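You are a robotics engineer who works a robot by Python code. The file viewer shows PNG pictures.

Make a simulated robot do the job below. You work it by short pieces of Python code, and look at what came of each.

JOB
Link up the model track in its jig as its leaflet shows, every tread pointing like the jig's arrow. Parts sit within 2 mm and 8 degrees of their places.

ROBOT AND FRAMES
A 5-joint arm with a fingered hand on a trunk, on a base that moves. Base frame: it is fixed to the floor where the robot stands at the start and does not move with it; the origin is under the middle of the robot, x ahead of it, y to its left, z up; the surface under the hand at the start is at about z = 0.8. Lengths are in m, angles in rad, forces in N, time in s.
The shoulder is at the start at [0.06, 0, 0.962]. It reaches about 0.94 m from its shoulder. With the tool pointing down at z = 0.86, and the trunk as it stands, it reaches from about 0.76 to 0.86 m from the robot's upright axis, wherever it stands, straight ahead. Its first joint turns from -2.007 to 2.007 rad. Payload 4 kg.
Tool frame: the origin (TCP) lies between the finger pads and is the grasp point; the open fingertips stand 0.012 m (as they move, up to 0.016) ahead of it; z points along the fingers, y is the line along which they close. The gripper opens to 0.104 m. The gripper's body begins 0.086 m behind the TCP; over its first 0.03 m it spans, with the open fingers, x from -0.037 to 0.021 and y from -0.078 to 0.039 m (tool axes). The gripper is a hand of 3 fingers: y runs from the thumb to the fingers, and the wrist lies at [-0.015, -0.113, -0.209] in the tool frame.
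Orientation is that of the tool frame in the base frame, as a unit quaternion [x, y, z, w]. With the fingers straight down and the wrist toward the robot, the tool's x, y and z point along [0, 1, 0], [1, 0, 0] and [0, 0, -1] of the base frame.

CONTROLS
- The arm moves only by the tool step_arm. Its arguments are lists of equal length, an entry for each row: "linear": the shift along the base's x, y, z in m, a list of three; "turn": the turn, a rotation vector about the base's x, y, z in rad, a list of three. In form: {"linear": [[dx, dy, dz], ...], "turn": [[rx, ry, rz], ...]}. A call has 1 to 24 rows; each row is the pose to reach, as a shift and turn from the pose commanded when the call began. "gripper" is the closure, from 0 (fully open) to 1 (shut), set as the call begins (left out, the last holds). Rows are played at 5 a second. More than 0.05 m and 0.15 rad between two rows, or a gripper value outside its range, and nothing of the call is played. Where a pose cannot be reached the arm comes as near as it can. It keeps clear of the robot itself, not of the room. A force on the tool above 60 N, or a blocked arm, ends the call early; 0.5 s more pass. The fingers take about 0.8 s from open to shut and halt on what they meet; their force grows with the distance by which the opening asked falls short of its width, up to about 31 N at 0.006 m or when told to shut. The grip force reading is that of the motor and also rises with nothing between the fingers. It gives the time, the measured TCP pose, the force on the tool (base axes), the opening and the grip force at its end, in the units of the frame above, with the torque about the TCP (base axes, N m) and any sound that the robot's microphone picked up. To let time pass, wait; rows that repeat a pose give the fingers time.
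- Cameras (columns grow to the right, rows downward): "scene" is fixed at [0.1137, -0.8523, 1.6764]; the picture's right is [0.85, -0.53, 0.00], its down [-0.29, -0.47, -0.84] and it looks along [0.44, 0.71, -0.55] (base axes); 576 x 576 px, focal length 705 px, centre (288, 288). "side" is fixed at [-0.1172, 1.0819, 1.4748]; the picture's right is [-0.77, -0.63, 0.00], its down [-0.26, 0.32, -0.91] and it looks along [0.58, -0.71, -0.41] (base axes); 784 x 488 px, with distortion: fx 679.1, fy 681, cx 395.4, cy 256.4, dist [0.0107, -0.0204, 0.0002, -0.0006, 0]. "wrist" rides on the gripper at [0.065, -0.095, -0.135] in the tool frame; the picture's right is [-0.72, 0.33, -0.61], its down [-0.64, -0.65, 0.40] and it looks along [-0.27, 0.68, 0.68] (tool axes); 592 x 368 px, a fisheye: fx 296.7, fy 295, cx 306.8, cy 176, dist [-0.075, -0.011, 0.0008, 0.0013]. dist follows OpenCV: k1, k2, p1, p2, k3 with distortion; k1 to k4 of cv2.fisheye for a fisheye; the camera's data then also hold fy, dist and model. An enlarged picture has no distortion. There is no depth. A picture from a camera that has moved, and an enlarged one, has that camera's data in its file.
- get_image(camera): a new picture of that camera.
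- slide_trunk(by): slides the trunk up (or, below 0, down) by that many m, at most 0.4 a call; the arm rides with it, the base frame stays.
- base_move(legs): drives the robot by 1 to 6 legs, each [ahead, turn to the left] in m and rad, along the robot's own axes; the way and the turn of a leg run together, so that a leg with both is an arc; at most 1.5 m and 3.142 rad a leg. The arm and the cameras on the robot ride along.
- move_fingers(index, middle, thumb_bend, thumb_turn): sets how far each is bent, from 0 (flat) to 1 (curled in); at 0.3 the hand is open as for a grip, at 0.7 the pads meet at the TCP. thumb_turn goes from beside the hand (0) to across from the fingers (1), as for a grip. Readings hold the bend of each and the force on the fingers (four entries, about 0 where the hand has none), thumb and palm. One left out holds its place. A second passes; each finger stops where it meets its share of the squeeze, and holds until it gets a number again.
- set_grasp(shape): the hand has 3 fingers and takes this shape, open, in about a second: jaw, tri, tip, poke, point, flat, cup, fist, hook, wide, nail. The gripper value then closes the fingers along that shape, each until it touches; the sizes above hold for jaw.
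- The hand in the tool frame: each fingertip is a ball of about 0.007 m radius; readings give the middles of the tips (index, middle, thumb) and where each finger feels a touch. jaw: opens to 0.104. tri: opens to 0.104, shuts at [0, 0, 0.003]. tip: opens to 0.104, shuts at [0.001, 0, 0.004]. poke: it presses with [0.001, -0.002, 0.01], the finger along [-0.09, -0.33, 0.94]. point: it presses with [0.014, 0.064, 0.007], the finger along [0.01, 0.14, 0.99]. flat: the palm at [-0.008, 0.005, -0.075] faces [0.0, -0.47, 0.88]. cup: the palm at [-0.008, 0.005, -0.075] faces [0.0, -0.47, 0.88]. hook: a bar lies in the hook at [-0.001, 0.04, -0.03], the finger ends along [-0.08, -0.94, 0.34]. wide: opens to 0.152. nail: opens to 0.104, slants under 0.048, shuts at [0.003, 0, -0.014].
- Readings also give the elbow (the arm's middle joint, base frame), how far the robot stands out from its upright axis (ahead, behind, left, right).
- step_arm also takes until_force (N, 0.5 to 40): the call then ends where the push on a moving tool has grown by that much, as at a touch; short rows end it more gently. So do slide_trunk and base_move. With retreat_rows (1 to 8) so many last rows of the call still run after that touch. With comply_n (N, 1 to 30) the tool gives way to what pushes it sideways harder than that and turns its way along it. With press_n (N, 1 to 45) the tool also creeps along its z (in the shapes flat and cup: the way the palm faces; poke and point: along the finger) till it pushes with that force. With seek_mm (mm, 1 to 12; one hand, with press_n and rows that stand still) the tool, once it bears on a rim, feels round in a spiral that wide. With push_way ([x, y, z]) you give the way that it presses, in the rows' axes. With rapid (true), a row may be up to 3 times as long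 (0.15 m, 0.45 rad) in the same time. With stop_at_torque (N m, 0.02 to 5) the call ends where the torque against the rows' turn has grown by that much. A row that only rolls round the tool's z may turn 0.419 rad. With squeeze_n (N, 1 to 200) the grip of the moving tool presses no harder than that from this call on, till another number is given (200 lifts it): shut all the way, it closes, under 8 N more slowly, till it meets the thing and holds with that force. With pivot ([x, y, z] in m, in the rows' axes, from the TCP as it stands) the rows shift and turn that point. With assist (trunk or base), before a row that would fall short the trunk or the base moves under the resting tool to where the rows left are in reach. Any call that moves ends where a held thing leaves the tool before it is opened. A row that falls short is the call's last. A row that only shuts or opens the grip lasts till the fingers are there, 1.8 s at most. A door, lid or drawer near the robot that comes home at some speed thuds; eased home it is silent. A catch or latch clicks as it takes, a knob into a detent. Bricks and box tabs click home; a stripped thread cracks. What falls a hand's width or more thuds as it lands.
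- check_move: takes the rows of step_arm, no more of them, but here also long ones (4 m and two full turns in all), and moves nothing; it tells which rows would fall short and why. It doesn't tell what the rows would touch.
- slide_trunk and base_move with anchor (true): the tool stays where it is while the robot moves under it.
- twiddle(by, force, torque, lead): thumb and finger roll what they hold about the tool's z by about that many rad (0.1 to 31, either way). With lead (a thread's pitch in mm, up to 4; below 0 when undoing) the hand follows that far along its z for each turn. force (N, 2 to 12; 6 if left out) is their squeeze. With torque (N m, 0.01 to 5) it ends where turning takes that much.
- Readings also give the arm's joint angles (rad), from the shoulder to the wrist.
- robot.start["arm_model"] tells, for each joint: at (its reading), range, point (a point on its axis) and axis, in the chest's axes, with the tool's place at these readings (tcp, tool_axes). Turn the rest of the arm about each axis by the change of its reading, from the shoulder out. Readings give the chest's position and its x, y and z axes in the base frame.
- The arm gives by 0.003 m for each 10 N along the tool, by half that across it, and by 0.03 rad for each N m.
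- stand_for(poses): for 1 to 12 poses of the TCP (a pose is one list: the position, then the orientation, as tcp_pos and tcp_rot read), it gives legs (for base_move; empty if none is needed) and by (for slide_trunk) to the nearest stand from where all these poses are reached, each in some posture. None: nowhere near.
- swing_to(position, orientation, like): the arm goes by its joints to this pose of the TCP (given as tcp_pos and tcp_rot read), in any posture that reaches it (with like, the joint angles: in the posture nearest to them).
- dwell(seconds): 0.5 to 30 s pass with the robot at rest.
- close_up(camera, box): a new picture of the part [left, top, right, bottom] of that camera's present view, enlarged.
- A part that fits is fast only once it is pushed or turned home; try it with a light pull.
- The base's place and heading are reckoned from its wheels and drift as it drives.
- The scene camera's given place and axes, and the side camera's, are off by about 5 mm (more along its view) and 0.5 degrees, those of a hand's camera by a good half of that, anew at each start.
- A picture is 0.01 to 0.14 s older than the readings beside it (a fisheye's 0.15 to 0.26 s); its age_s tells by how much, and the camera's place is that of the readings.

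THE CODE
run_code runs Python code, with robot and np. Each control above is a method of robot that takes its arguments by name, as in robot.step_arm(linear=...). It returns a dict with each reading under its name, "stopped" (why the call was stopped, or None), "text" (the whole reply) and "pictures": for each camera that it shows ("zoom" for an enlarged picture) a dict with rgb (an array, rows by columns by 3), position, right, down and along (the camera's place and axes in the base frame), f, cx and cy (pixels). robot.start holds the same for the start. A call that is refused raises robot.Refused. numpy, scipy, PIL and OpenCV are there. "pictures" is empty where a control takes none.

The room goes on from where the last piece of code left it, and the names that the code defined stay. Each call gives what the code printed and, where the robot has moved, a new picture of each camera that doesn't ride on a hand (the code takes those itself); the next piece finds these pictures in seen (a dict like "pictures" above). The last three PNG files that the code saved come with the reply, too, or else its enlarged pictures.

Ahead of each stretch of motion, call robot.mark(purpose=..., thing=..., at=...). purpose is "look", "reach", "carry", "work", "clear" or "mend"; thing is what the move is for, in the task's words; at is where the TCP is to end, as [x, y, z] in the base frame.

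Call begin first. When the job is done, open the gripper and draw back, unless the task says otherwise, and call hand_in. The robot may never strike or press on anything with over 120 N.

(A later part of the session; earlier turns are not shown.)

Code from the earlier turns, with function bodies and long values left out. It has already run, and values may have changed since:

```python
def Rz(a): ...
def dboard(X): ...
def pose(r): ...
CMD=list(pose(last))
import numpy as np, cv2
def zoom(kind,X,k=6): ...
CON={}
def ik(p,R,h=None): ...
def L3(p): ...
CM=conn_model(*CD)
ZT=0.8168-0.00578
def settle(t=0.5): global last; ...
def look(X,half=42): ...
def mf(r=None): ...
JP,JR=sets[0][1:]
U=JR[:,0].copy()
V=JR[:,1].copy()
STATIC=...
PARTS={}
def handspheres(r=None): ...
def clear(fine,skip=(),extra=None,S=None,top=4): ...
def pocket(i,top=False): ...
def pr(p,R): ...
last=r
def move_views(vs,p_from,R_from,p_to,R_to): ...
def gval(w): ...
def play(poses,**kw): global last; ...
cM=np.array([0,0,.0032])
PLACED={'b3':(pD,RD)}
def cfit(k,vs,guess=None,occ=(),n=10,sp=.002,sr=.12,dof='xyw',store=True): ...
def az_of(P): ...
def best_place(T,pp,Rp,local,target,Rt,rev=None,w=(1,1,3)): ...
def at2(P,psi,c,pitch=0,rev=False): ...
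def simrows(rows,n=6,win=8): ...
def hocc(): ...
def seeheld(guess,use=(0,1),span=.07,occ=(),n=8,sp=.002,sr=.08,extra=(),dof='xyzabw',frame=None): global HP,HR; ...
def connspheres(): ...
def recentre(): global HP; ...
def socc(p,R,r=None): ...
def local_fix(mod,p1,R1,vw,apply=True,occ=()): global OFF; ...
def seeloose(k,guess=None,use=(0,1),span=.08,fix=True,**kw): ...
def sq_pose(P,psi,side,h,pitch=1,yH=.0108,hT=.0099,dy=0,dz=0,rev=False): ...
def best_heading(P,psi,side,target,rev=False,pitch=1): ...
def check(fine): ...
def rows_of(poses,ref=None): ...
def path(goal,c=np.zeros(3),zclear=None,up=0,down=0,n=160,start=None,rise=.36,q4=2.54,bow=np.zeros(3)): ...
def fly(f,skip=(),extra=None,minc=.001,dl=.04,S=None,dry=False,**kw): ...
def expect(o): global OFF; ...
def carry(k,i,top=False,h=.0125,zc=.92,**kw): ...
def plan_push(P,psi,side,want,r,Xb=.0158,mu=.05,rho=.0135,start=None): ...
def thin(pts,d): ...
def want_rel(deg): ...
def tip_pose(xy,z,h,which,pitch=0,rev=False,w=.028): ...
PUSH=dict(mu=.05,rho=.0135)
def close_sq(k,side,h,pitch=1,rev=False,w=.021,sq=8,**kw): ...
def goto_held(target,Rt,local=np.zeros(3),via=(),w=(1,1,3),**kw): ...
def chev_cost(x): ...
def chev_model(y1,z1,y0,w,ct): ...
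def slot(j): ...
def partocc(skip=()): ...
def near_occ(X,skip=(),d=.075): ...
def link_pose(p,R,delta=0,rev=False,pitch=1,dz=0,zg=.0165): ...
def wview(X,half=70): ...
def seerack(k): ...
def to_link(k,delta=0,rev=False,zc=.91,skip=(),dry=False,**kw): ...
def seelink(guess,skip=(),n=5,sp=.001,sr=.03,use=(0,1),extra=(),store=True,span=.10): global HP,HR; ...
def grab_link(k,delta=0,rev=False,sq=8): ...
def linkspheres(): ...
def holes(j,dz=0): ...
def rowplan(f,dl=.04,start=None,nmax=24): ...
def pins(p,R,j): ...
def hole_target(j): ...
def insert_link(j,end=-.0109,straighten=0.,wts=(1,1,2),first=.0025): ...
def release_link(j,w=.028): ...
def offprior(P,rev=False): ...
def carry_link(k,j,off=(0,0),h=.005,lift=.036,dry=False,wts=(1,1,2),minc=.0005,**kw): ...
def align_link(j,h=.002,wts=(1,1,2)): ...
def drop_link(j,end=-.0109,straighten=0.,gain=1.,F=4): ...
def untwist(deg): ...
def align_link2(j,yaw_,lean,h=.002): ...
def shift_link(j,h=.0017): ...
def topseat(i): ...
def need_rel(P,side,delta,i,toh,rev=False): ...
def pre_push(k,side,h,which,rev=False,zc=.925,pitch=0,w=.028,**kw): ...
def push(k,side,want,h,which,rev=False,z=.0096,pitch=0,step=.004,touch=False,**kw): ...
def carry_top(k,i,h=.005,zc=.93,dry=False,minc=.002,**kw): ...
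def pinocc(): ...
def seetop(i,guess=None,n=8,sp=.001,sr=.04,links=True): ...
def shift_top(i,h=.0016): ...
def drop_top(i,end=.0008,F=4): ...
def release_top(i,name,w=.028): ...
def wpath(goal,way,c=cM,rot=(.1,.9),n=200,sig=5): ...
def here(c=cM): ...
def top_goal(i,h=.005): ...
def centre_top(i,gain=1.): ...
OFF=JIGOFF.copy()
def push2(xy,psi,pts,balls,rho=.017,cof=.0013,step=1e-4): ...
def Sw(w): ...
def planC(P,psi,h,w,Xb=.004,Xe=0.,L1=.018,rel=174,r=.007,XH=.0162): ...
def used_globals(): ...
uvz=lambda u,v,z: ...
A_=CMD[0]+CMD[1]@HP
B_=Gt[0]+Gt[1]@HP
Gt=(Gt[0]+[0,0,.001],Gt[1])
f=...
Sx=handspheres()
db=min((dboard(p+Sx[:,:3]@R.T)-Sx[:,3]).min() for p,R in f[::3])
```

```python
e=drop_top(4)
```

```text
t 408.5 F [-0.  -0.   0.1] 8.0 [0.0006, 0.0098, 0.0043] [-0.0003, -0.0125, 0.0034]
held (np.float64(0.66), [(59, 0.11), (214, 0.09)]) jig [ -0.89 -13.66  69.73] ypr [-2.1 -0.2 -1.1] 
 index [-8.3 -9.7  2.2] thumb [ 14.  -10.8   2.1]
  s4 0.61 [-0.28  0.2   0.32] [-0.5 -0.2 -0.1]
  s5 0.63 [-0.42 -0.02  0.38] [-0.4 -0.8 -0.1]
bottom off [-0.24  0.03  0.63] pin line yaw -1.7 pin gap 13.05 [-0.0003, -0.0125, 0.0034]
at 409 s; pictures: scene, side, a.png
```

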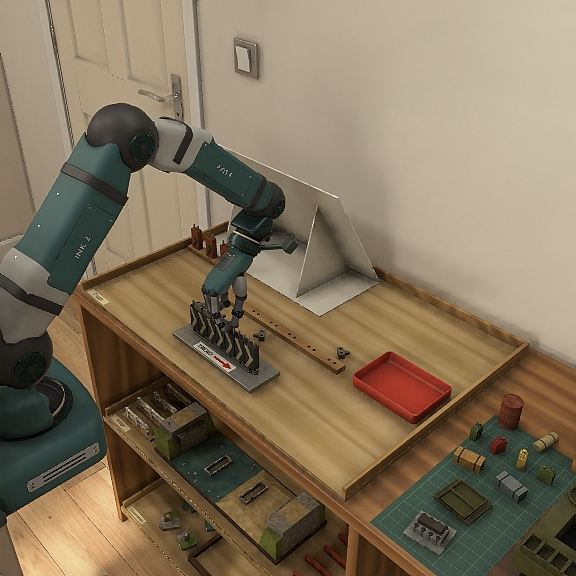

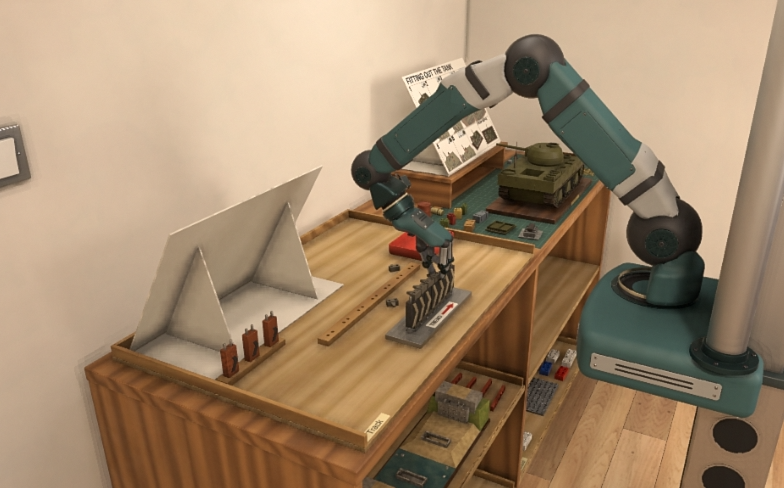

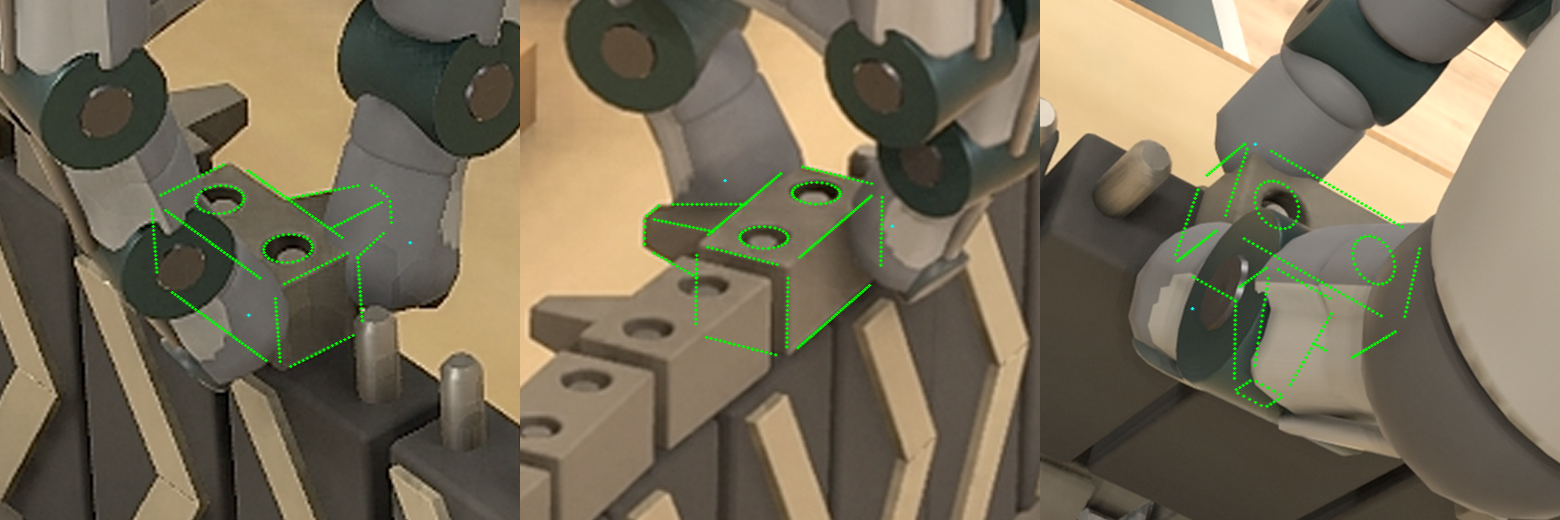

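```python
o=centre_top(4,gain=.85)
if np.hypot(o[0]-.3,o[1]+.1)<1.0: release_top(4,'C')
```

```text
F [-0.2  0.   1.2]
held (np.float64(0.62), [(58, 0.2), (215, 0.09)]) jig [  0.24 -14.38  69.47] ypr [-2.1 -0.   0.2] 
 index [-8.4 -9.3  2.3] thumb [ 13.9 -10.3   2.3]
  s4 0.62 [0.03 0.16 0.33] [-0.4  0.2 -0.1]
  s5 0.65 [-0.03 -0.1   0.28] [-0.3  0.2  0. ]
bottom off [ 0.13 -0.47  0.41] pin line yaw 0.1 pin gap 13.14 [-0.0003, -0.0125, 0.0034]
off nominal [ 0.24 -0.44  0.72]
F [-0.4  0.2 -0.3]
held (np.float64(0.67), [(199, 0.16), (230, 0.11)]) jig [  0.14 -14.13  69.27] ypr [-0.6  0.1 -0.1] 
 index [-20.9  -7.    3.3] thumb [ 23.1 -12.5   2.9]
  s4 0.6 [-0.03  0.16  0.15] [-0.4  0.2 -0. ]
  s5 0.64 [-0.04 -0.08  0.07] [-0.2  0.   0.1]
bottom off [ 0.11 -0.22  0.4 ] pin line yaw -0.2 pin gap 13.14 [0.0002, -0.022, 0.0028]
off nominal [ 0.14 -0.19  0.52]
at 412 s; pictures: scene, side, a.png
```

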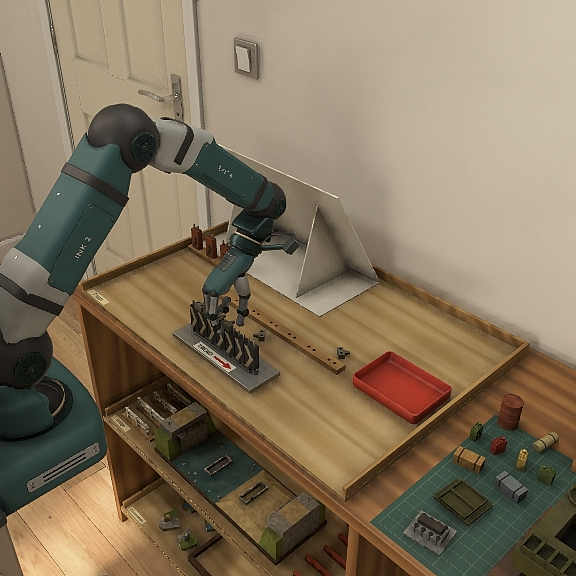

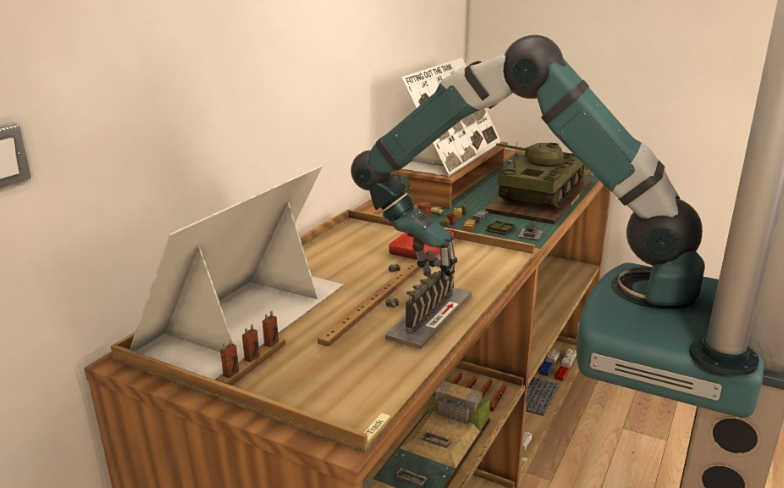

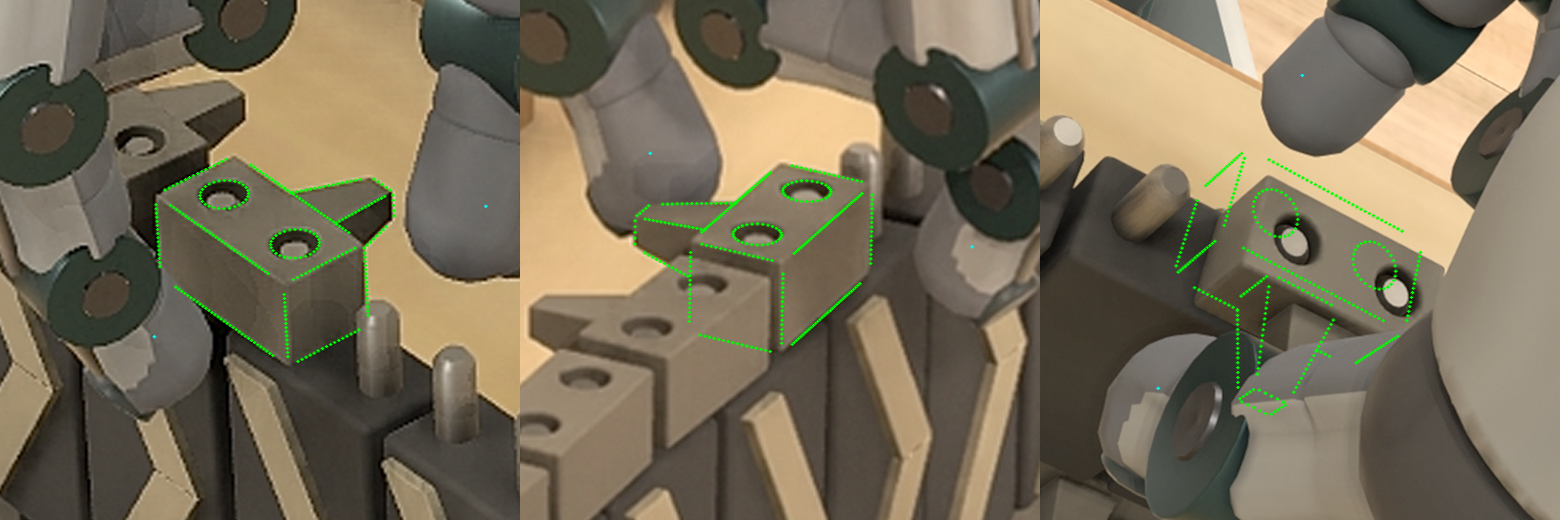

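```python
p,R=PLACED['t4'];vs=look(p,50);vs[2]=move_views([vs[2]],*pose(last),*CMD)[0]
x=local_fix(CM,p,R,vs[2],apply=True,occ=near_occ(p,['C']));print('OFF',(OFF@JR*1000).round(2))
P,psi=CON['B'];cfit('B',[zoom('scene',P),zoom('side',P)],occ=hocc()+near_occ(P,['B'],d=.2),n=6,sp=.001,sr=.05)
P,psi=CON['B'];pts,P2,psi2=plan_push(P,psi,-1,want_rel(181),.007,Xb=.0158,**PUSH);print('end',P2@U,P2@V)
for de in (-5,-7,-9): need_rel(P2,-1,de,5,False,True)
wB=.019;cI=np.array([.0003,wB/2+.0071,.0046]);SB=Sw(wB)
for x in pts[::8]+[pts[-1]]:
    hB=az_of(np.r_[x,0])+np.radians(173);o=[]
    for pt in np.arange(-2,-26,-1.):
        T=at2(np.r_[x,ZT+.0096],hB,cI,pt,True);X=T[0]+SB[:,:3]@T[1].T;c_,R_,h_=STATIC['rack'];dr=(np.linalg.norm(np.maximum(abs((X-c_)@R_)-h_,0),axis=1)-SB[:,3]).min()
        if dr>.003: break
    print((np.r_[x,0]@U).round(4),pt,np.round(pr(*T),2),end=' ');clear([T],skip=['B'],S=SB)
for pt in (1,-2,-4):
    T=sq_pose(P2,psi2,-1,psi2-np.radians(7),pitch=pt,rev=True);print(pt,np.round(pr(*T),2),end=' ');clear([T],skip=['B'],S=SB)
```

```text
wrist (np.float64(0.91), [(72, 0.02)]) lateral [-2.77 -1.99  0.93] depth -3.2
 tip 2 off [-0.41  1.34 -1.11] ([32, 22], 0.11)
 tip 0 off [-0.79 -0.15 -0.95] ([24, 23], 0.04)
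 hand off [-2.43 -1.06 -0.08]
OFF [-0.43 -1.86 -0.73]
B (np.float64(0.78), [(302, 0.06), (325, 0.06)]) u,v,z 0.6839 -0.0034 0.8168 horn-U 133.5 rel 130.6 moved [ 0. -0.  0.]
end 0.6807791325108152 -0.02162939120784856
needs rel 8.0 rest [ 0. -0.  0.] [ 2.48 -0.  ] pick roll 3.14
needs rel 8.0 rest [-0.2  0.  -0. ] [2.48 0.04] pick roll -3.1
needs rel 8.0 rest [-0.4  0.  -0. ] [2.48 0.08] pick roll -3.05
0.681 -20.0 [ 3.44 -2.95] clearance mm [('rack', np.float64(3.5), 0), ('Fhorn', np.float64(19.3), 0), ('Khorn', np.float64(21.8), 0), ('Chorn', np.float64(24.6), 0)]
0.6777 -20.0 [ 3.44 -2.95] clearance mm [('rack', np.float64(3.5), 0), ('Fhorn', np.float64(16.4), 0), ('Khorn', np.float64(19.4), 0), ('Chorn', np.float64(20.6), 0)]
0.6753 -19.0 [ 3.46 -2.95] clearance mm [('rack', np.float64(3.2), 0), ('Fhorn', np.float64(16.0), 0), ('Chorn', np.float64(19.3), 0), ('Khorn', np.float64(19.4), 0)]
0.6731 -18.0 [ 3.48 -2.95] clearance mm [('rack', np.float64(3.3), 0), ('Fhorn', np.float64(16.0), 0), ('Chorn', np.float64(18.2), 0), ('Khorn', np.float64(19.7), 0)]
0.6711 -16.0 [ 3.51 -2.94] clearance mm [('rack', np.float64(3.1), 0), ('Fhorn', np.float64(17.9), 0), ('Chorn', np.float64(18.9), 0), ('Khorn', np.float64(21.9), 0)]
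0.6694 -14.0 [ 3.55 -2.94] clearance mm [('rack', np.float64(3.1), 0), ('Chorn', np.float64(19.9), 0), ('Fhorn', np.float64(20.1), 0), ('plate', np.float64(22.9), 0)]
0.6679 -12.0 [ 3.59 -2.94] clearance mm [('rack', np.float64(3.2), 0), ('Chorn', np.float64(21.2), 0), ('plate', np.float64(22.4), 0), ('Fhorn', np.float64(22.6), 0)]
0.6667 -9.0 [ 3.64 -2.94] clearance mm [('rack', np.float64(3.0), 0), ('plate', np.float64(22.2), 0), ('Chorn', np.float64(24.6), 0), ('Fhorn', np.float64(26.9), 0)]
0.6657 -7.0 [ 3.67 -2.94] clearance mm [('rack', np.float64(3.2), 0), ('plate', np.float64(21.9), 0), ('rib', np.float64(26.5), 0), ('Chorn', np.float64(26.7), 0)]
0.665 -4.0 [ 3.73 -2.93] clearance mm [('rack', np.float64(3.2), 0), ('rib', np.float64(15.6), 0), ('plate', np.float64(22.2), 0), ('board', np.float64(26.3), 0)]
0.6647 -3.0 [ 3.74 -2.93] clearance mm [('rack', np.float64(3.3), 0), ('rib', np.float64(13.1), 0), ('plate', np.float64(22.2), 0), ('board', np.float64(23.8), 0)]
1 [ 3.82 -2.94] clearance mm [('rib', np.float64(-2.3), 0), ('rack', np.float64(2.0), 0), ('board', np.float64(16.0), 0), ('plate', np.float64(22.6), 0)]
-2 [ 3.76 -2.94] clearance mm [('rack', np.float64(2.5), 0), ('rib', np.float64(8.8), 0), ('plate', np.float64(21.4), 0), ('board', np.float64(22.7), 0)]
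-4 [ 3.73 -2.94] clearance mm [('rack', np.float64(2.9), 0), ('rib', np.float64(16.6), 0), ('plate', np.float64(20.6), 0), ('board', np.float64(27.8), 0)]
at 412 s; pictures: 1383_zoom.png, 1384_zoom.png, 1385_zoom.png
```

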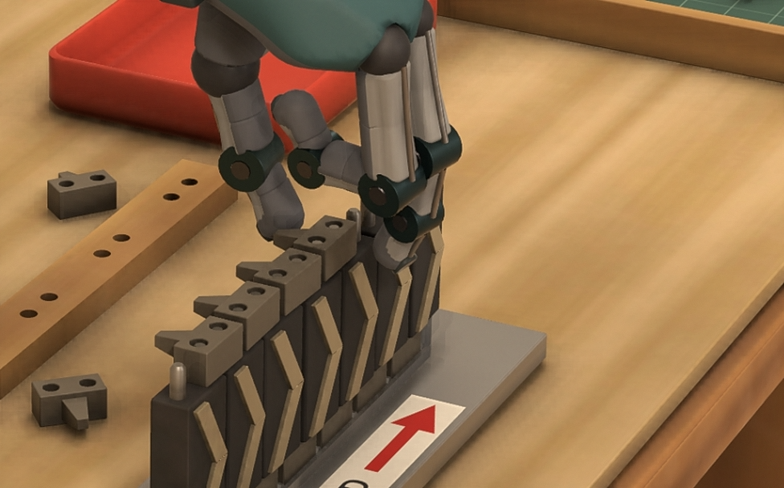

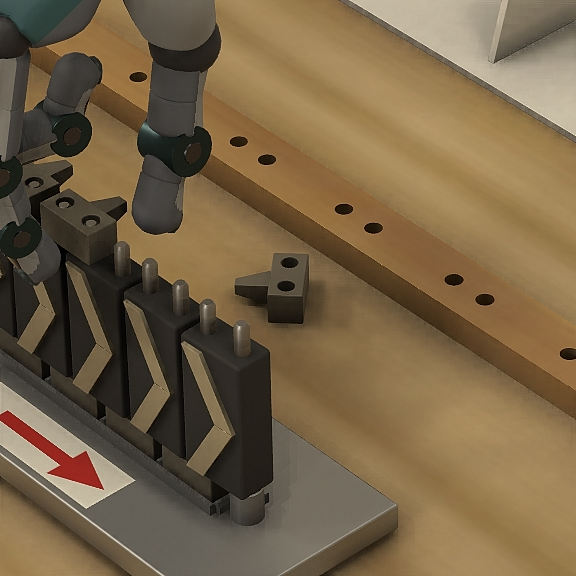

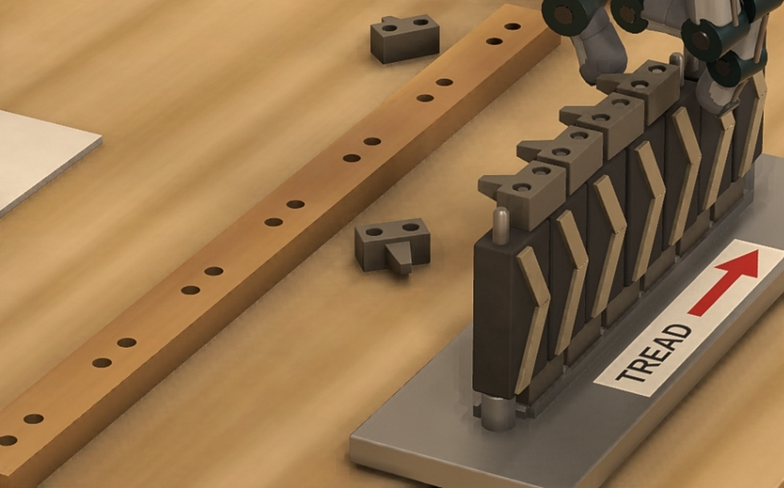

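```python
for rel,de in ((181,-6.3),(182.5,-7.8),(184,-9.3)):
    ps=az_of(P2)+np.radians(rel);T=sq_pose(P2,ps,-1,ps+np.radians(de),pitch=-3.5,rev=True,hT=.0101)
    for rot_ in (0,-3):
        Gp,e,x=best_place(T,P2,Rz(ps+np.radians(rot_)),np.zeros(3),pocket(5,True),JR);print(rel,de,rot_,'rest',e,x,'pick',np.round(pr(*T),3),'q4',ik(*Gp)[0][3].round(3))
X0=P+Rp_@[.0172,-.0135,0] if False else P+Rz(psi)@[.0172,-.0135,0]
hB=az_of(X0)+np.radians(172);TB=at2(np.r_[X0[:2],ZT+.0135],hB,cI,-21,True);B_=TB[0]+TB[1]@cM
expect(offprior(P,True));A_=here();print(A_@U,A_@V,A_[2],B_@U,B_@V,B_[2],pr(*CMD),pr(*TB))
f=wpath(TB,[A_+[0,0,.022]+U*.001-V*.001,uvz(A_@U+.035,A_@V+.006,.932),uvz(.684,B_@V-.005,.905),uvz(B_@U,B_@V,.856)],rot=(.25,.9))
for ww in (.028,.019): fly(f,S=Sw(ww),dry=True)
print(np.round([[ (p+R@cM)@U,(p+R@cM)@V,(p+R@cM)[2],*pr(p,R)] for p,R in rowplan(f)[0]],3))
```

```text
181 -6.3 0 rest [-5.   0.6 -0.3] [2.56 0.04] pick [ 3.735 -2.944] q4 2.458
181 -6.3 -3 rest [-6.7  0.8 -0.4] [ 2.56 -0.01] pick [ 3.735 -2.944] q4 2.449
182.5 -7.8 0 rest [-4.1  0.5 -0.3] [2.55 0.07] pick [ 3.735 -2.945] q4 2.461
182.5 -7.8 -3 rest [-5.8  0.7 -0.4] [2.56 0.01] pick [ 3.735 -2.945] q4 2.453
184 -9.3 0 rest [-3.2  0.3 -0.2] [2.55 0.1 ] pick [ 3.735 -2.946] q4 2.465
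184 -9.3 -3 rest [-4.9  0.5 -0.3] [2.56 0.04] pick [ 3.735 -2.946] q4 2.457
0.5937548809897109 -0.020125631028641514 0.8952944405560996 0.6968712374363001 0.01804492566131385 0.8317557779294742 (np.float64(3.8368633580342237), np.float64(-2.8750935298701465)) (np.float64(3.426226774633968), np.float64(-2.92922555944814))
reach 0.579 q4max 1.637 q2min 0.62 roll -2.93 -2.87 jump 0.0
clearance mm [('Bhorn', np.float64(0.9), 50), ('Chorn', np.float64(3.1), 0), ('C', np.float64(7.2), 4), ('B', np.float64(7.4), 50), ('s5', np.float64(8.7), 0)]
7 rows  every row is in reach
reach 0.579 q4max 1.637 q2min 0.62 roll -2.93 -2.87 jump 0.0
clearance mm [('Chorn', np.float64(1.5), 0), ('C', np.float64(2.8), 4), ('Bhorn', np.float64(3.9), 50), ('B', np.float64(4.7), 50), ('s5', np.float64(5.4), 0)]
7 rows  every row is in reach
[[ 0.595 -0.021  0.914  3.837 -2.875]
 [ 0.625 -0.015  0.931  3.835 -2.875]
 [ 0.658 -0.001  0.924  3.743 -2.887]
 [ 0.68   0.011  0.91   3.62  -2.904]
 [ 0.691  0.016  0.888  3.495 -2.92 ]
 [ 0.697  0.018  0.851  3.426 -2.929]
 [ 0.697  0.018  0.832  3.426 -2.929]]
at 412 s; pictures: scene, side
```

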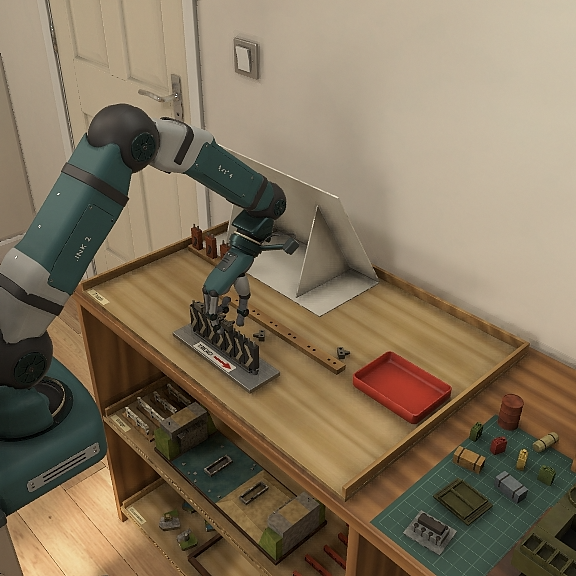

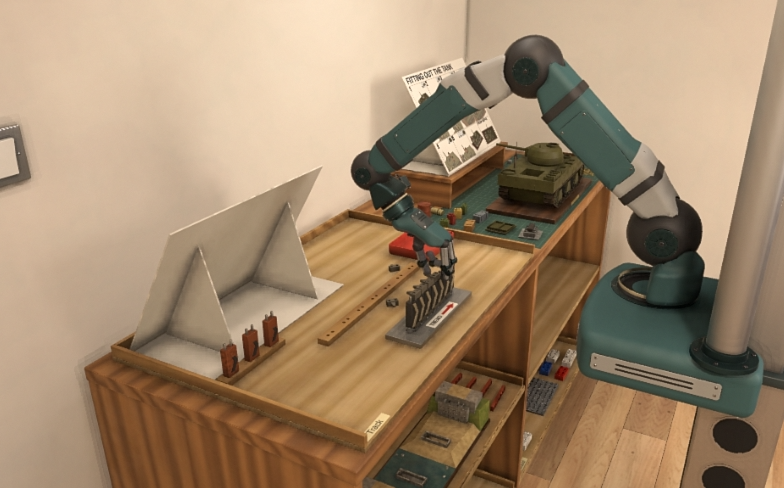

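```python
cO=np.array(last['fingertips'][0]);X0=P+Rz(psi)@[.0175,-.0142,0]
TB=at2(np.r_[X0[:2],ZT+.0135],hB,cO,-20,True);B_=TB[0]+TB[1]@cM
f=wpath(TB,[A_+[0,0,.022]+U*.001-V*.001,uvz(A_@U+.035,A_@V+.006,.932),uvz(.686,B_@V-.005,.905),uvz(B_@U,B_@V,.858)],rot=(.25,.9))
robot.mark(purpose='reach',thing='connector',at=L3(TB[0]))
fly(f)
p1,R1=seeloose('B')
```

```text
reach 0.58 q4max 1.637 q2min 0.62 roll -2.93 -2.87 jump 0.0
clearance mm [('Chorn', np.float64(2.6), 0), ('Bhorn', np.float64(4.9), 50), ('B', np.float64(5.1), 50), ('C', np.float64(8.0), 4), ('s5', np.float64(9.4), 0)]
7 rows  every row is in reach
t 413.8 F [-0.4  0.2  0.2] err [ 0.6  0.4 -2.2]
B (np.float64(0.79), [(306, 0.07), (72, 0.06)]) u,v,z 0.6839 -0.0035 0.8168 horn-U 133.4 rel 130.5 moved [ 0. -0.  0.]
 wrist (np.float64(0.74), [(257, 0.08)]) lateral [-1.7  -0.24  0.48] depth -0.4
 tip 2 off [-0.9   1.4   0.83] ([32, 31], 0.09)
 tip 0 off [-0.69  0.34  0.41] ([25, 25], 0.04)
 hand off [-1.39  0.04  0.65]
 index [ 18.6 -13.2   8.4] thumb [-11.4 -41.7  24.4]
at 414 s; pictures: scene, side, a.png
```

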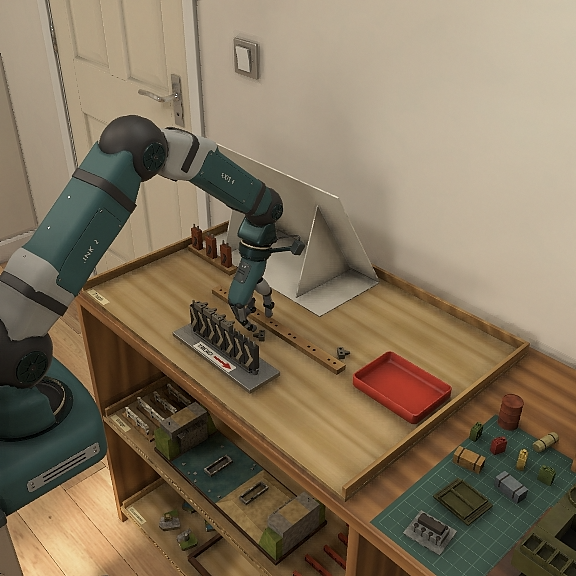

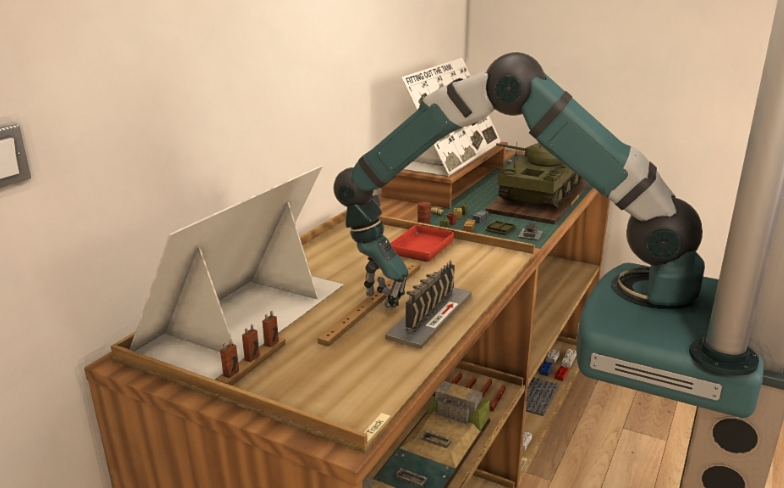

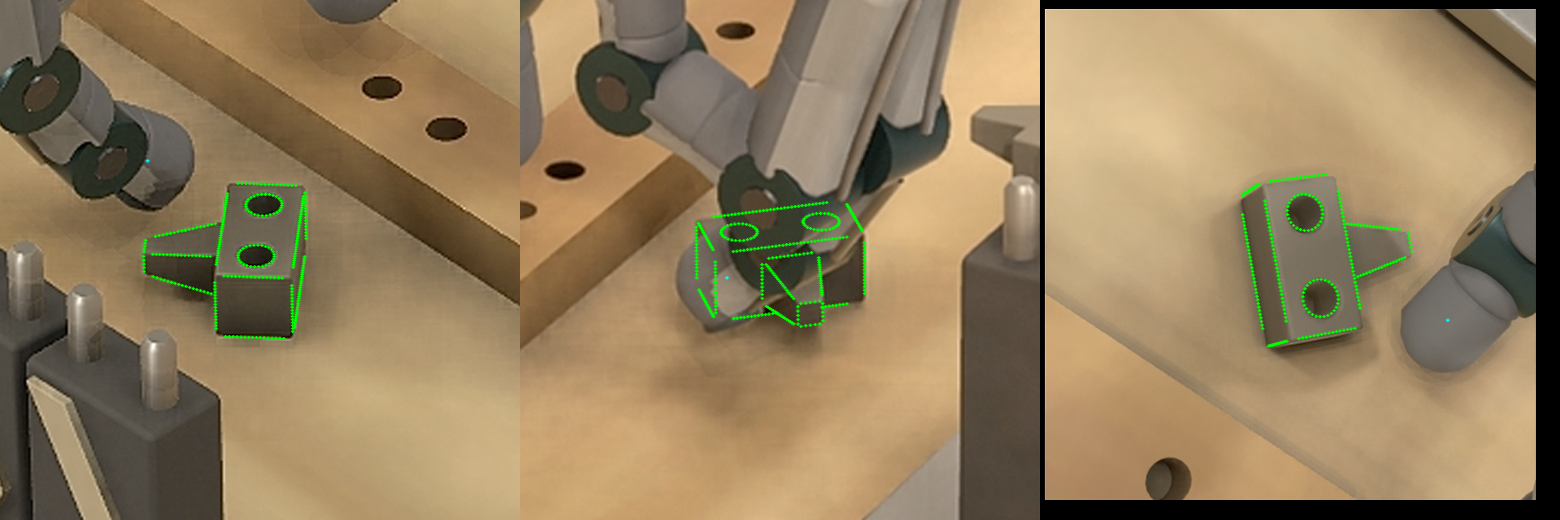

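```python
P,psi=CON['B'];pts,P2,psi2=plan_push(P,psi,-1,want_rel(183),.007,Xb=.0158,**PUSH);print('end',P2@U,P2@V)
t0=CMD[0]+CMD[1]@cO;st=list(thin([pts[0]]+pts[1:],.0035));st=[(P+Rz(psi)@[.0166,-.0122,0])[:2],pts[0]]+st
ptf=lambda u:np.interp(u,[.6645,.6657,.6667,.6679,.6694,.6711,.6731,.6753,.6777],[-6,-8.5,-10.5,-13,-15,-17,-19,-20,-20.5])
rows=[at2(np.r_[x,ZT+(.012 if j==0 else .0098-.0005*j/len(st))],az_of(np.r_[x,0])+np.radians(172.5),cI,ptf(np.r_[x,0]@U),True) for j,x in enumerate(st)]
print(len(rows),np.round([pr(*T) for T in rows],2).T);cl=clear(simrows(rows),skip=['B'],S=SB);assert cl>.002 and check(rows+rows[-1:]*4)
robot.mark(purpose='work',thing='connector',at=L3(rows[-1][0]))
play(rows,gripper=gval(wB));settle();print('t',last['clock'],'F',mf().round(1),last['fingertips'],last['grip_width'])
p1,R1=seeloose('B',guess=(P2,psi2),n=14,sp=.0015,sr=.15)
```

```text
end 0.6809834454271138 -0.02236820695222826
12 [[ 3.43  3.43  3.43  3.44  3.46  3.49  3.53  3.57  3.62  3.65  3.68  3.69]
 [-2.94 -2.94 -2.94 -2.94 -2.94 -2.93 -2.93 -2.93 -2.93 -2.93 -2.92 -2.92]]
clearance mm [('rack', np.float64(3.5), 56), ('Fhorn', np.float64(14.5), 32), ('Chorn', np.float64(17.3), 34), ('Khorn', np.float64(18.2), 28)]
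reach 0.582 q4max 1.597 q2min 0.74 roll -2.94 -2.92 jump 0.01
t 417.2 F [-0.7  0.3 -0.1] [[0.0003, 0.0175, 0.0037], [-0.0081, -0.0038, -0.0471], [0.0, -0.018, 0.0023]] 0.0193
B (np.float64(0.8), [(299, 0.08), (163, 0.06)]) u,v,z 0.6802 -0.0222 0.8168 horn-U -179.9 rel 179.4 moved [ -0.  -19.1   0. ]
 wrist (np.float64(0.75), [(260, 0.09)]) lateral [-1.68  0.83  1.03] depth -1.78
 tip 2 off [-0.17  1.58 -0.31] ([33, 34], 0.08)
 tip 0 off [ 0.31  1.31 -0.38] ([24, 21], 0.08)
 hand off [-1.29  1.06  0.4 ]
 index [17.8 -9.6  4.8] thumb [-17.2  -6.4  10. ]
at 417 s; pictures: scene, side, a.png
```

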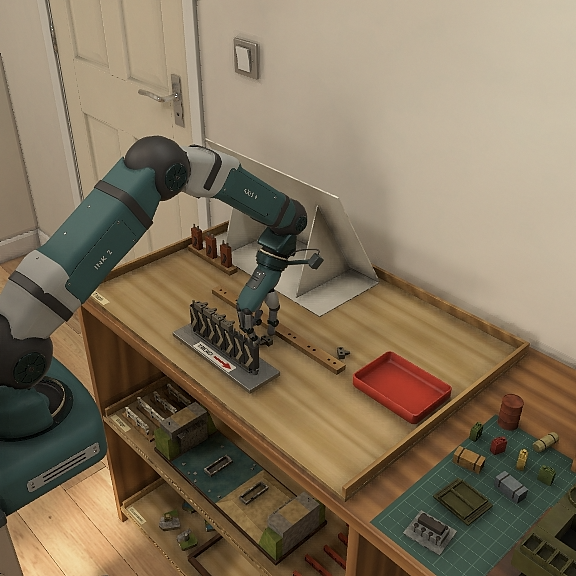

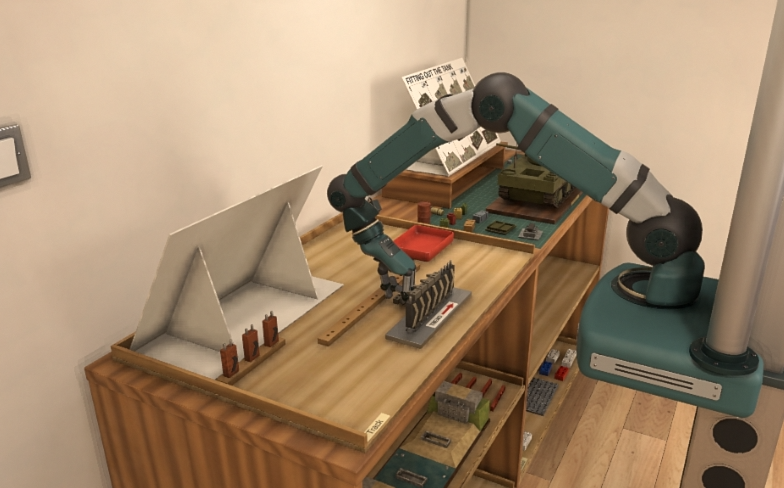

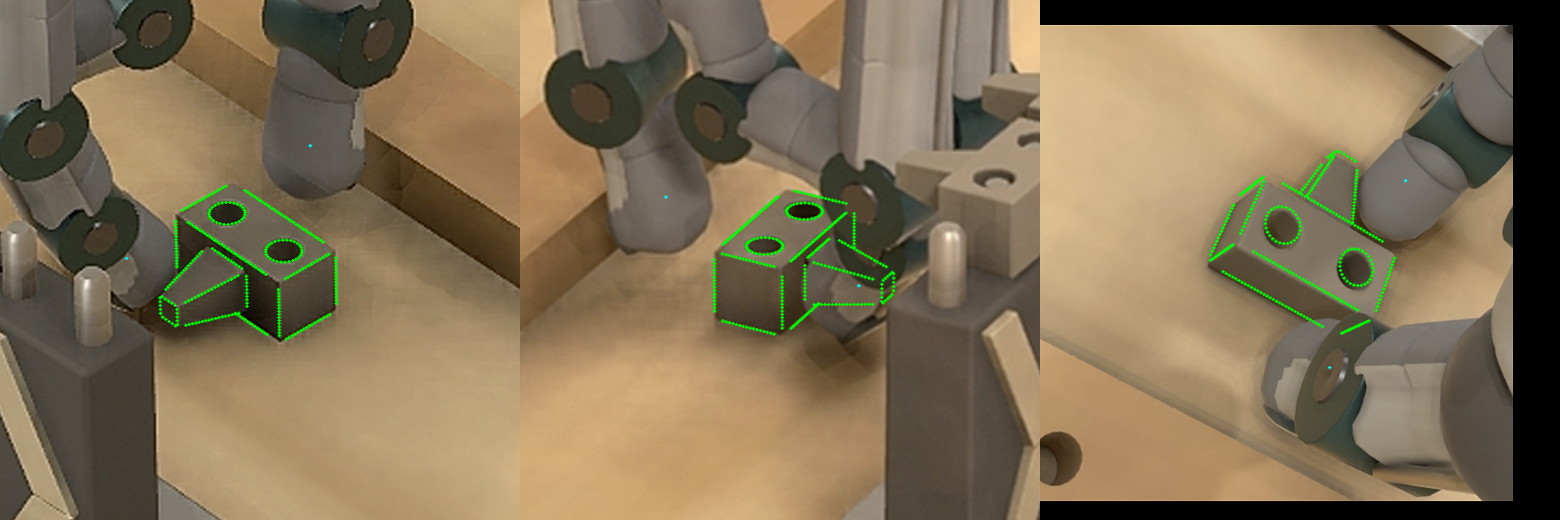

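```python
P,psi=CON['B'];cI=np.array(last['fingertips'][0]);t0=CMD[0]+CMD[1]@cI
pts,P2,psi2=plan_push(P,psi,-1,want_rel(183),.007,Xb=.0166,**PUSH)
hG=az_of(P2)+np.radians(174.5);T=sq_pose(P2,psi2,-1,hG,pitch=-3.5,rev=True,hT=.0103,yH=.0102)
Tp=at2(np.r_[pts[-1],ZT+.0094],az_of(P2)+np.radians(173.5),cI,-4.5,True)
rows=[Tp,Tp,T];print(np.round([pr(*x) for x in rows],3),((pts[-1]-t0[:2])@Rz(psi)[:2,:2]*1000).round(1),np.degrees(psi2-psi));cl=clear(simrows(rows),skip=['B']);assert cl>.0015
robot.mark(purpose='work',thing='connector',at=L3(T[0]))
play(rows);settle();print('t',last['clock'],'F',mf().round(1))
p1,R1=seeloose('B',guess=(P2,psi2),n=10,sp=.001,sr=.06)
```

```text
[[ 3.719 -2.923]
 [ 3.719 -2.923]
 [ 3.735 -2.943]] [-1.   2.7] 3.8193230162785996
clearance mm [('rack', np.float64(2.9), 26), ('rib', np.float64(16.6), 26), ('plate', np.float64(19.6), 0), ('Chorn', np.float64(25.6), 0)]
t 418.8 F [ 0.3 -0.3  0.8]
B (np.float64(0.81), [(309, 0.06), (161, 0.07)]) u,v,z 0.6807 -0.0239 0.8168 horn-U -176.4 rel -176.9 moved [ 0.8 -1.6  0. ]
 wrist (np.float64(0.71), [(278, 0.08)]) lateral [ 0.69  0.62 -0.17] depth -1.83
 tip 2 off [ 1.35 -0.17 -0.96] ([29, 34], 0.09)
 tip 0 off [ 1.74 -0.16 -0.01] ([22, 14], 0.12)
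 hand off [1.06 0.31 0.02]
 index [ 16. -11.   3.] thumb [-19.   -6.2   6.6]
at 420 s; pictures: scene, side, a.png
```

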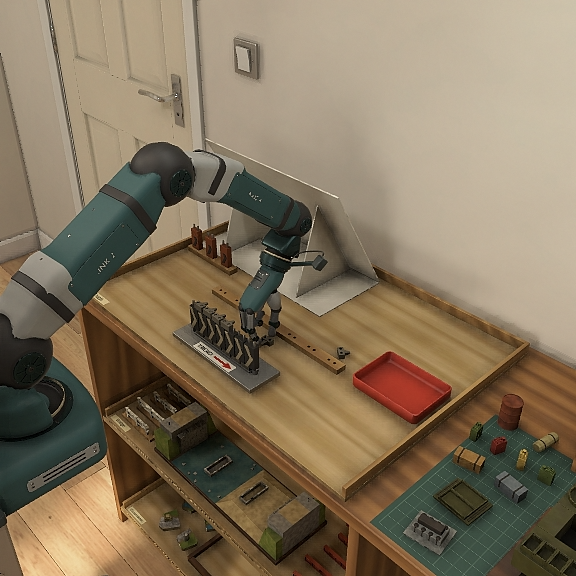

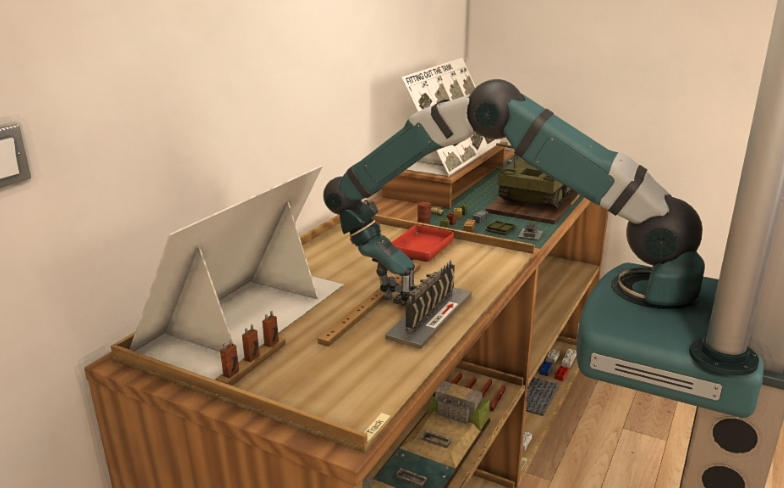

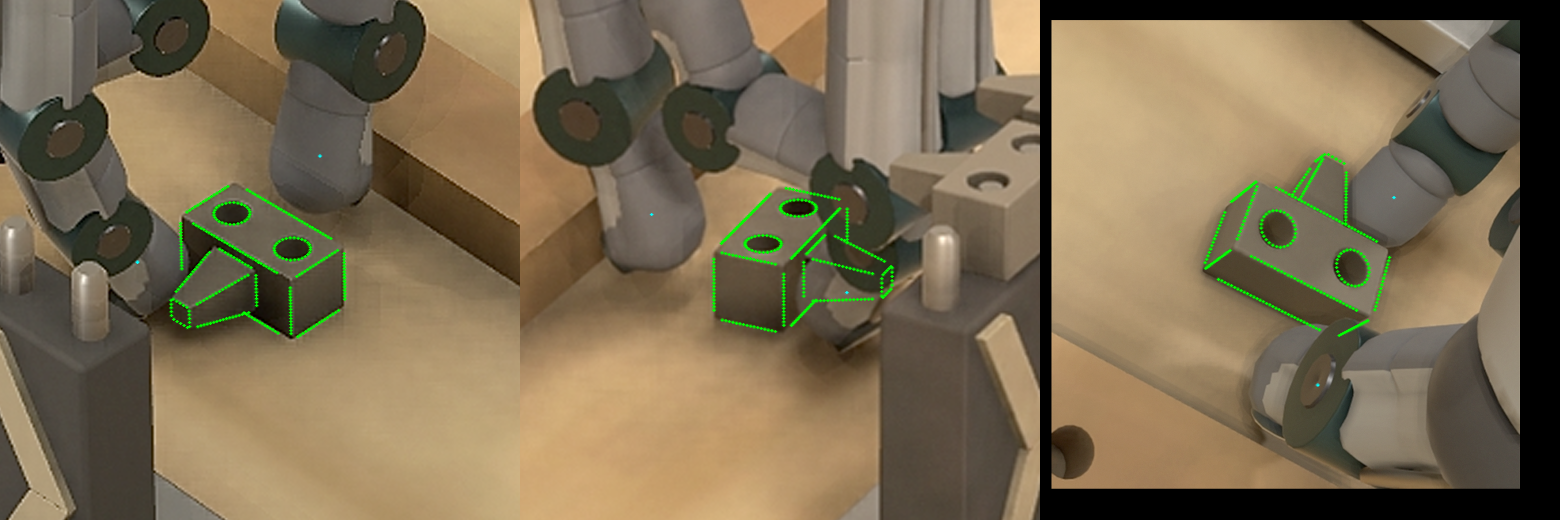

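```python
P,psi=CON['B'];hG=az_of(P)+np.radians(174.8)
T=sq_pose(P,psi,-1,hG,pitch=-3,rev=True,hT=.0100,yH=.0104);print(pr(*T));clear([T],skip=['B'])
g=close_sq('B',-1,hG,pitch=-3,rev=True,w=None,yH=.0104,hT=.0100)
p1,R1=seeheld(g,occ=near_occ(g[0],['B'],d=.2))
```

```text
(np.float64(3.74333521319255), np.float64(-2.9491685409611565))
clearance mm [('rack', np.float64(2.5), 0), ('rib', np.float64(14.9), 0), ('plate', np.float64(20.3), 0), ('board', np.float64(25.4), 0)]
F [-0.1  0.2  0.9]
t 422.1 F [0.  0.2 0.4] grip 7.6 0.0092 [0.0011, 0.0094, 0.0036] [-0.0003, -0.0125, 0.0016] [[0.0009, 0.006, 0.0037], None, [0.0018, -0.0064, 0.0034]]
held (np.float64(0.73), [(266, 0.08), (96, 0.13)]) jig [ 88.59 -28.7   -5.65] ypr [-178.     5.4   -0.2] 
 index [ 9.4 -9.7  3.9] thumb [-12.6  -8.8   4.8]
at 422 s; pictures: scene, side, a.png
```

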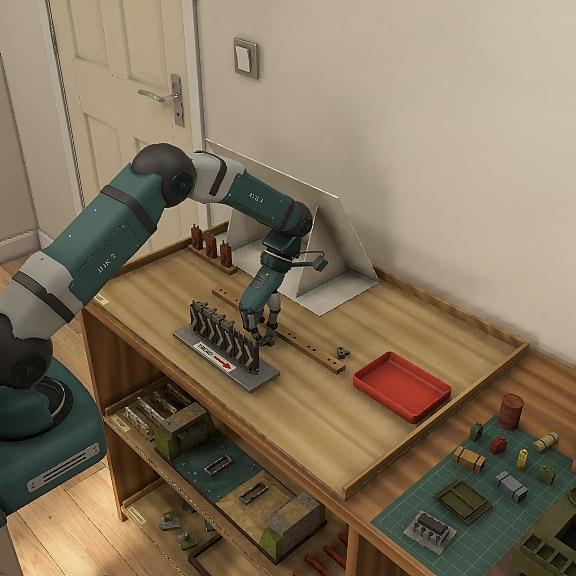

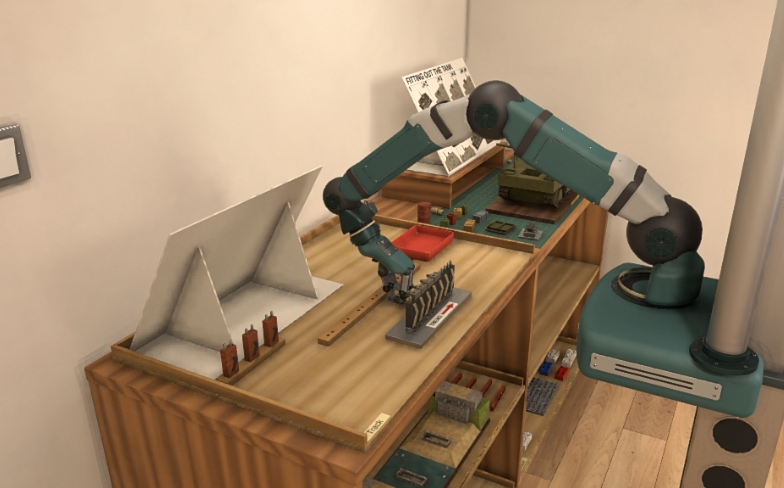

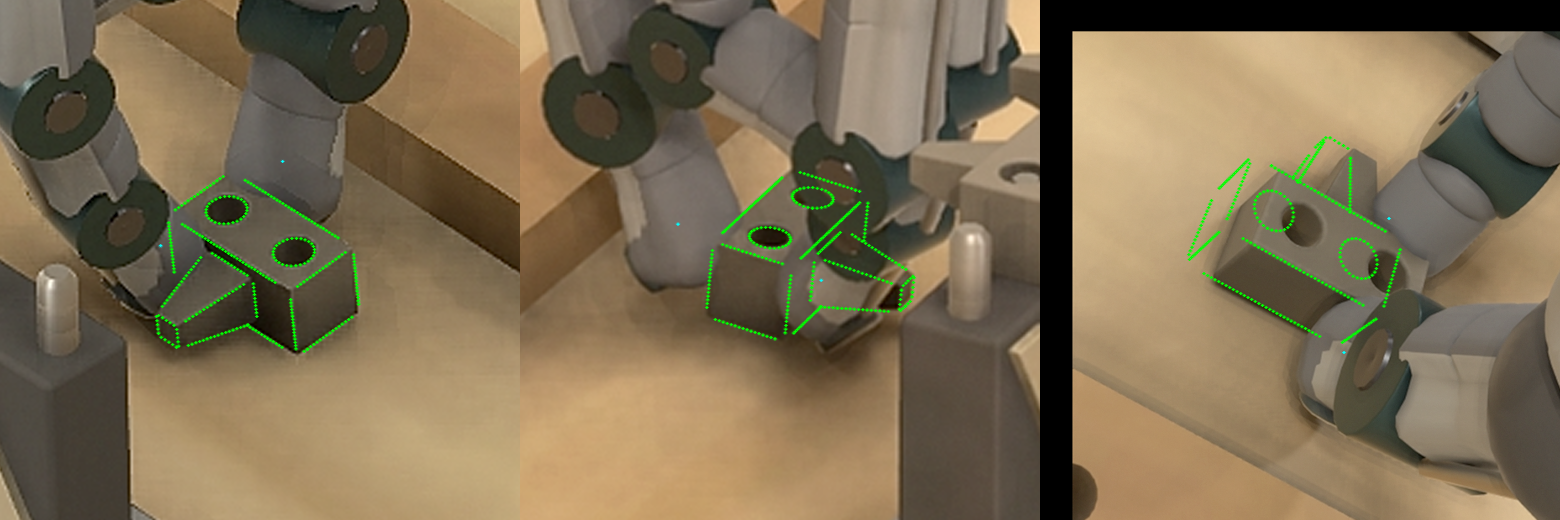

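```python
recentre();PARTS.pop('B');CON.pop('B')
Gt=top_goal(5,.006);A_=CMD[0]+CMD[1]@HP;B_=Gt[0]+Gt[1]@HP;print(A_@U,A_@V,B_@U,B_@V,B_[2],ik(*Gt)[0].round(3))
Sx=handspheres()
for rot in ((.18,.85),(.1,.85)):
  f=wpath(Gt,[A_+[0,0,.03]-U*.001,uvz(A_@U-.014,A_@V-.003,.90),uvz(.63,-.036,.938),uvz(B_@U+.002,B_@V+.0005,.93)],c=HP,rot=rot)
  fly(f,extra=connspheres(),dry=True)
  print('board',np.round([(dboard(p+Sx[:,:3]@R.T)-Sx[:,3]).min()*1000 for p,R in f[::10]]))
  print('track',end=' ');clear(f[:150],extra=connspheres(),skip=['rack'],top=5)
```

```text
rest error [-6.7  1.  -0.5] [2.46 0.01]
0.6837826559320274 -0.02589706962807307 0.592868298503104 -0.037792596202707696 0.9090571136029659 [ 0.088  0.031  0.     2.508  0.    -0.081  0.008]
reach 0.594 q4max 2.505 q2min -0.02 roll -2.95 0.01 jump 0.13
clearance mm [('s5pins', np.float64(5.1), 152), ('C', np.float64(5.9), 152), ('s6pins', np.float64(6.3), 152), ('rack', np.float64(6.4), 0), ('rib', np.float64(14.3), 0)]
24 rows rapid every row is in reach
board [ 25.  21.  19.  18.  19.  28.  44.  65.  87. 110. 135. 152. 163. 167. 180. 200. 217. 229. 234. 237.]
track clearance mm [('rib', np.float64(14.4), 0), ('board', np.float64(17.5), 32), ('plate', np.float64(27.0), 0), ('Chorn', np.float64(29.8), 60), ('Fhorn', np.float64(30.1), 52)]
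reach 0.594 q4max 2.505 q2min -0.02 roll -2.95 0.01 jump 0.12
clearance mm [('s5pins', np.float64(5.1), 152), ('C', np.float64(5.9), 152), ('s6pins', np.float64(6.3), 152), ('rack', np.float64(6.4), 0), ('rib', np.float64(14.3), 0)]
24 rows rapid every row is in reach
board [ 25.  21.  19.  20.  29.  43.  62.  82. 103. 125. 142. 160. 160. 168. 183. 201. 217. 229. 234. 237.]
track clearance mm [('rib', np.float64(14.4), 0), ('board', np.float64(18.4), 22), ('plate', np.float64(27.0), 0), ('Chorn', np.float64(28.5), 50), ('Fhorn', np.float64(30.2), 60)]
at 422 s; pictures: scene, side
```

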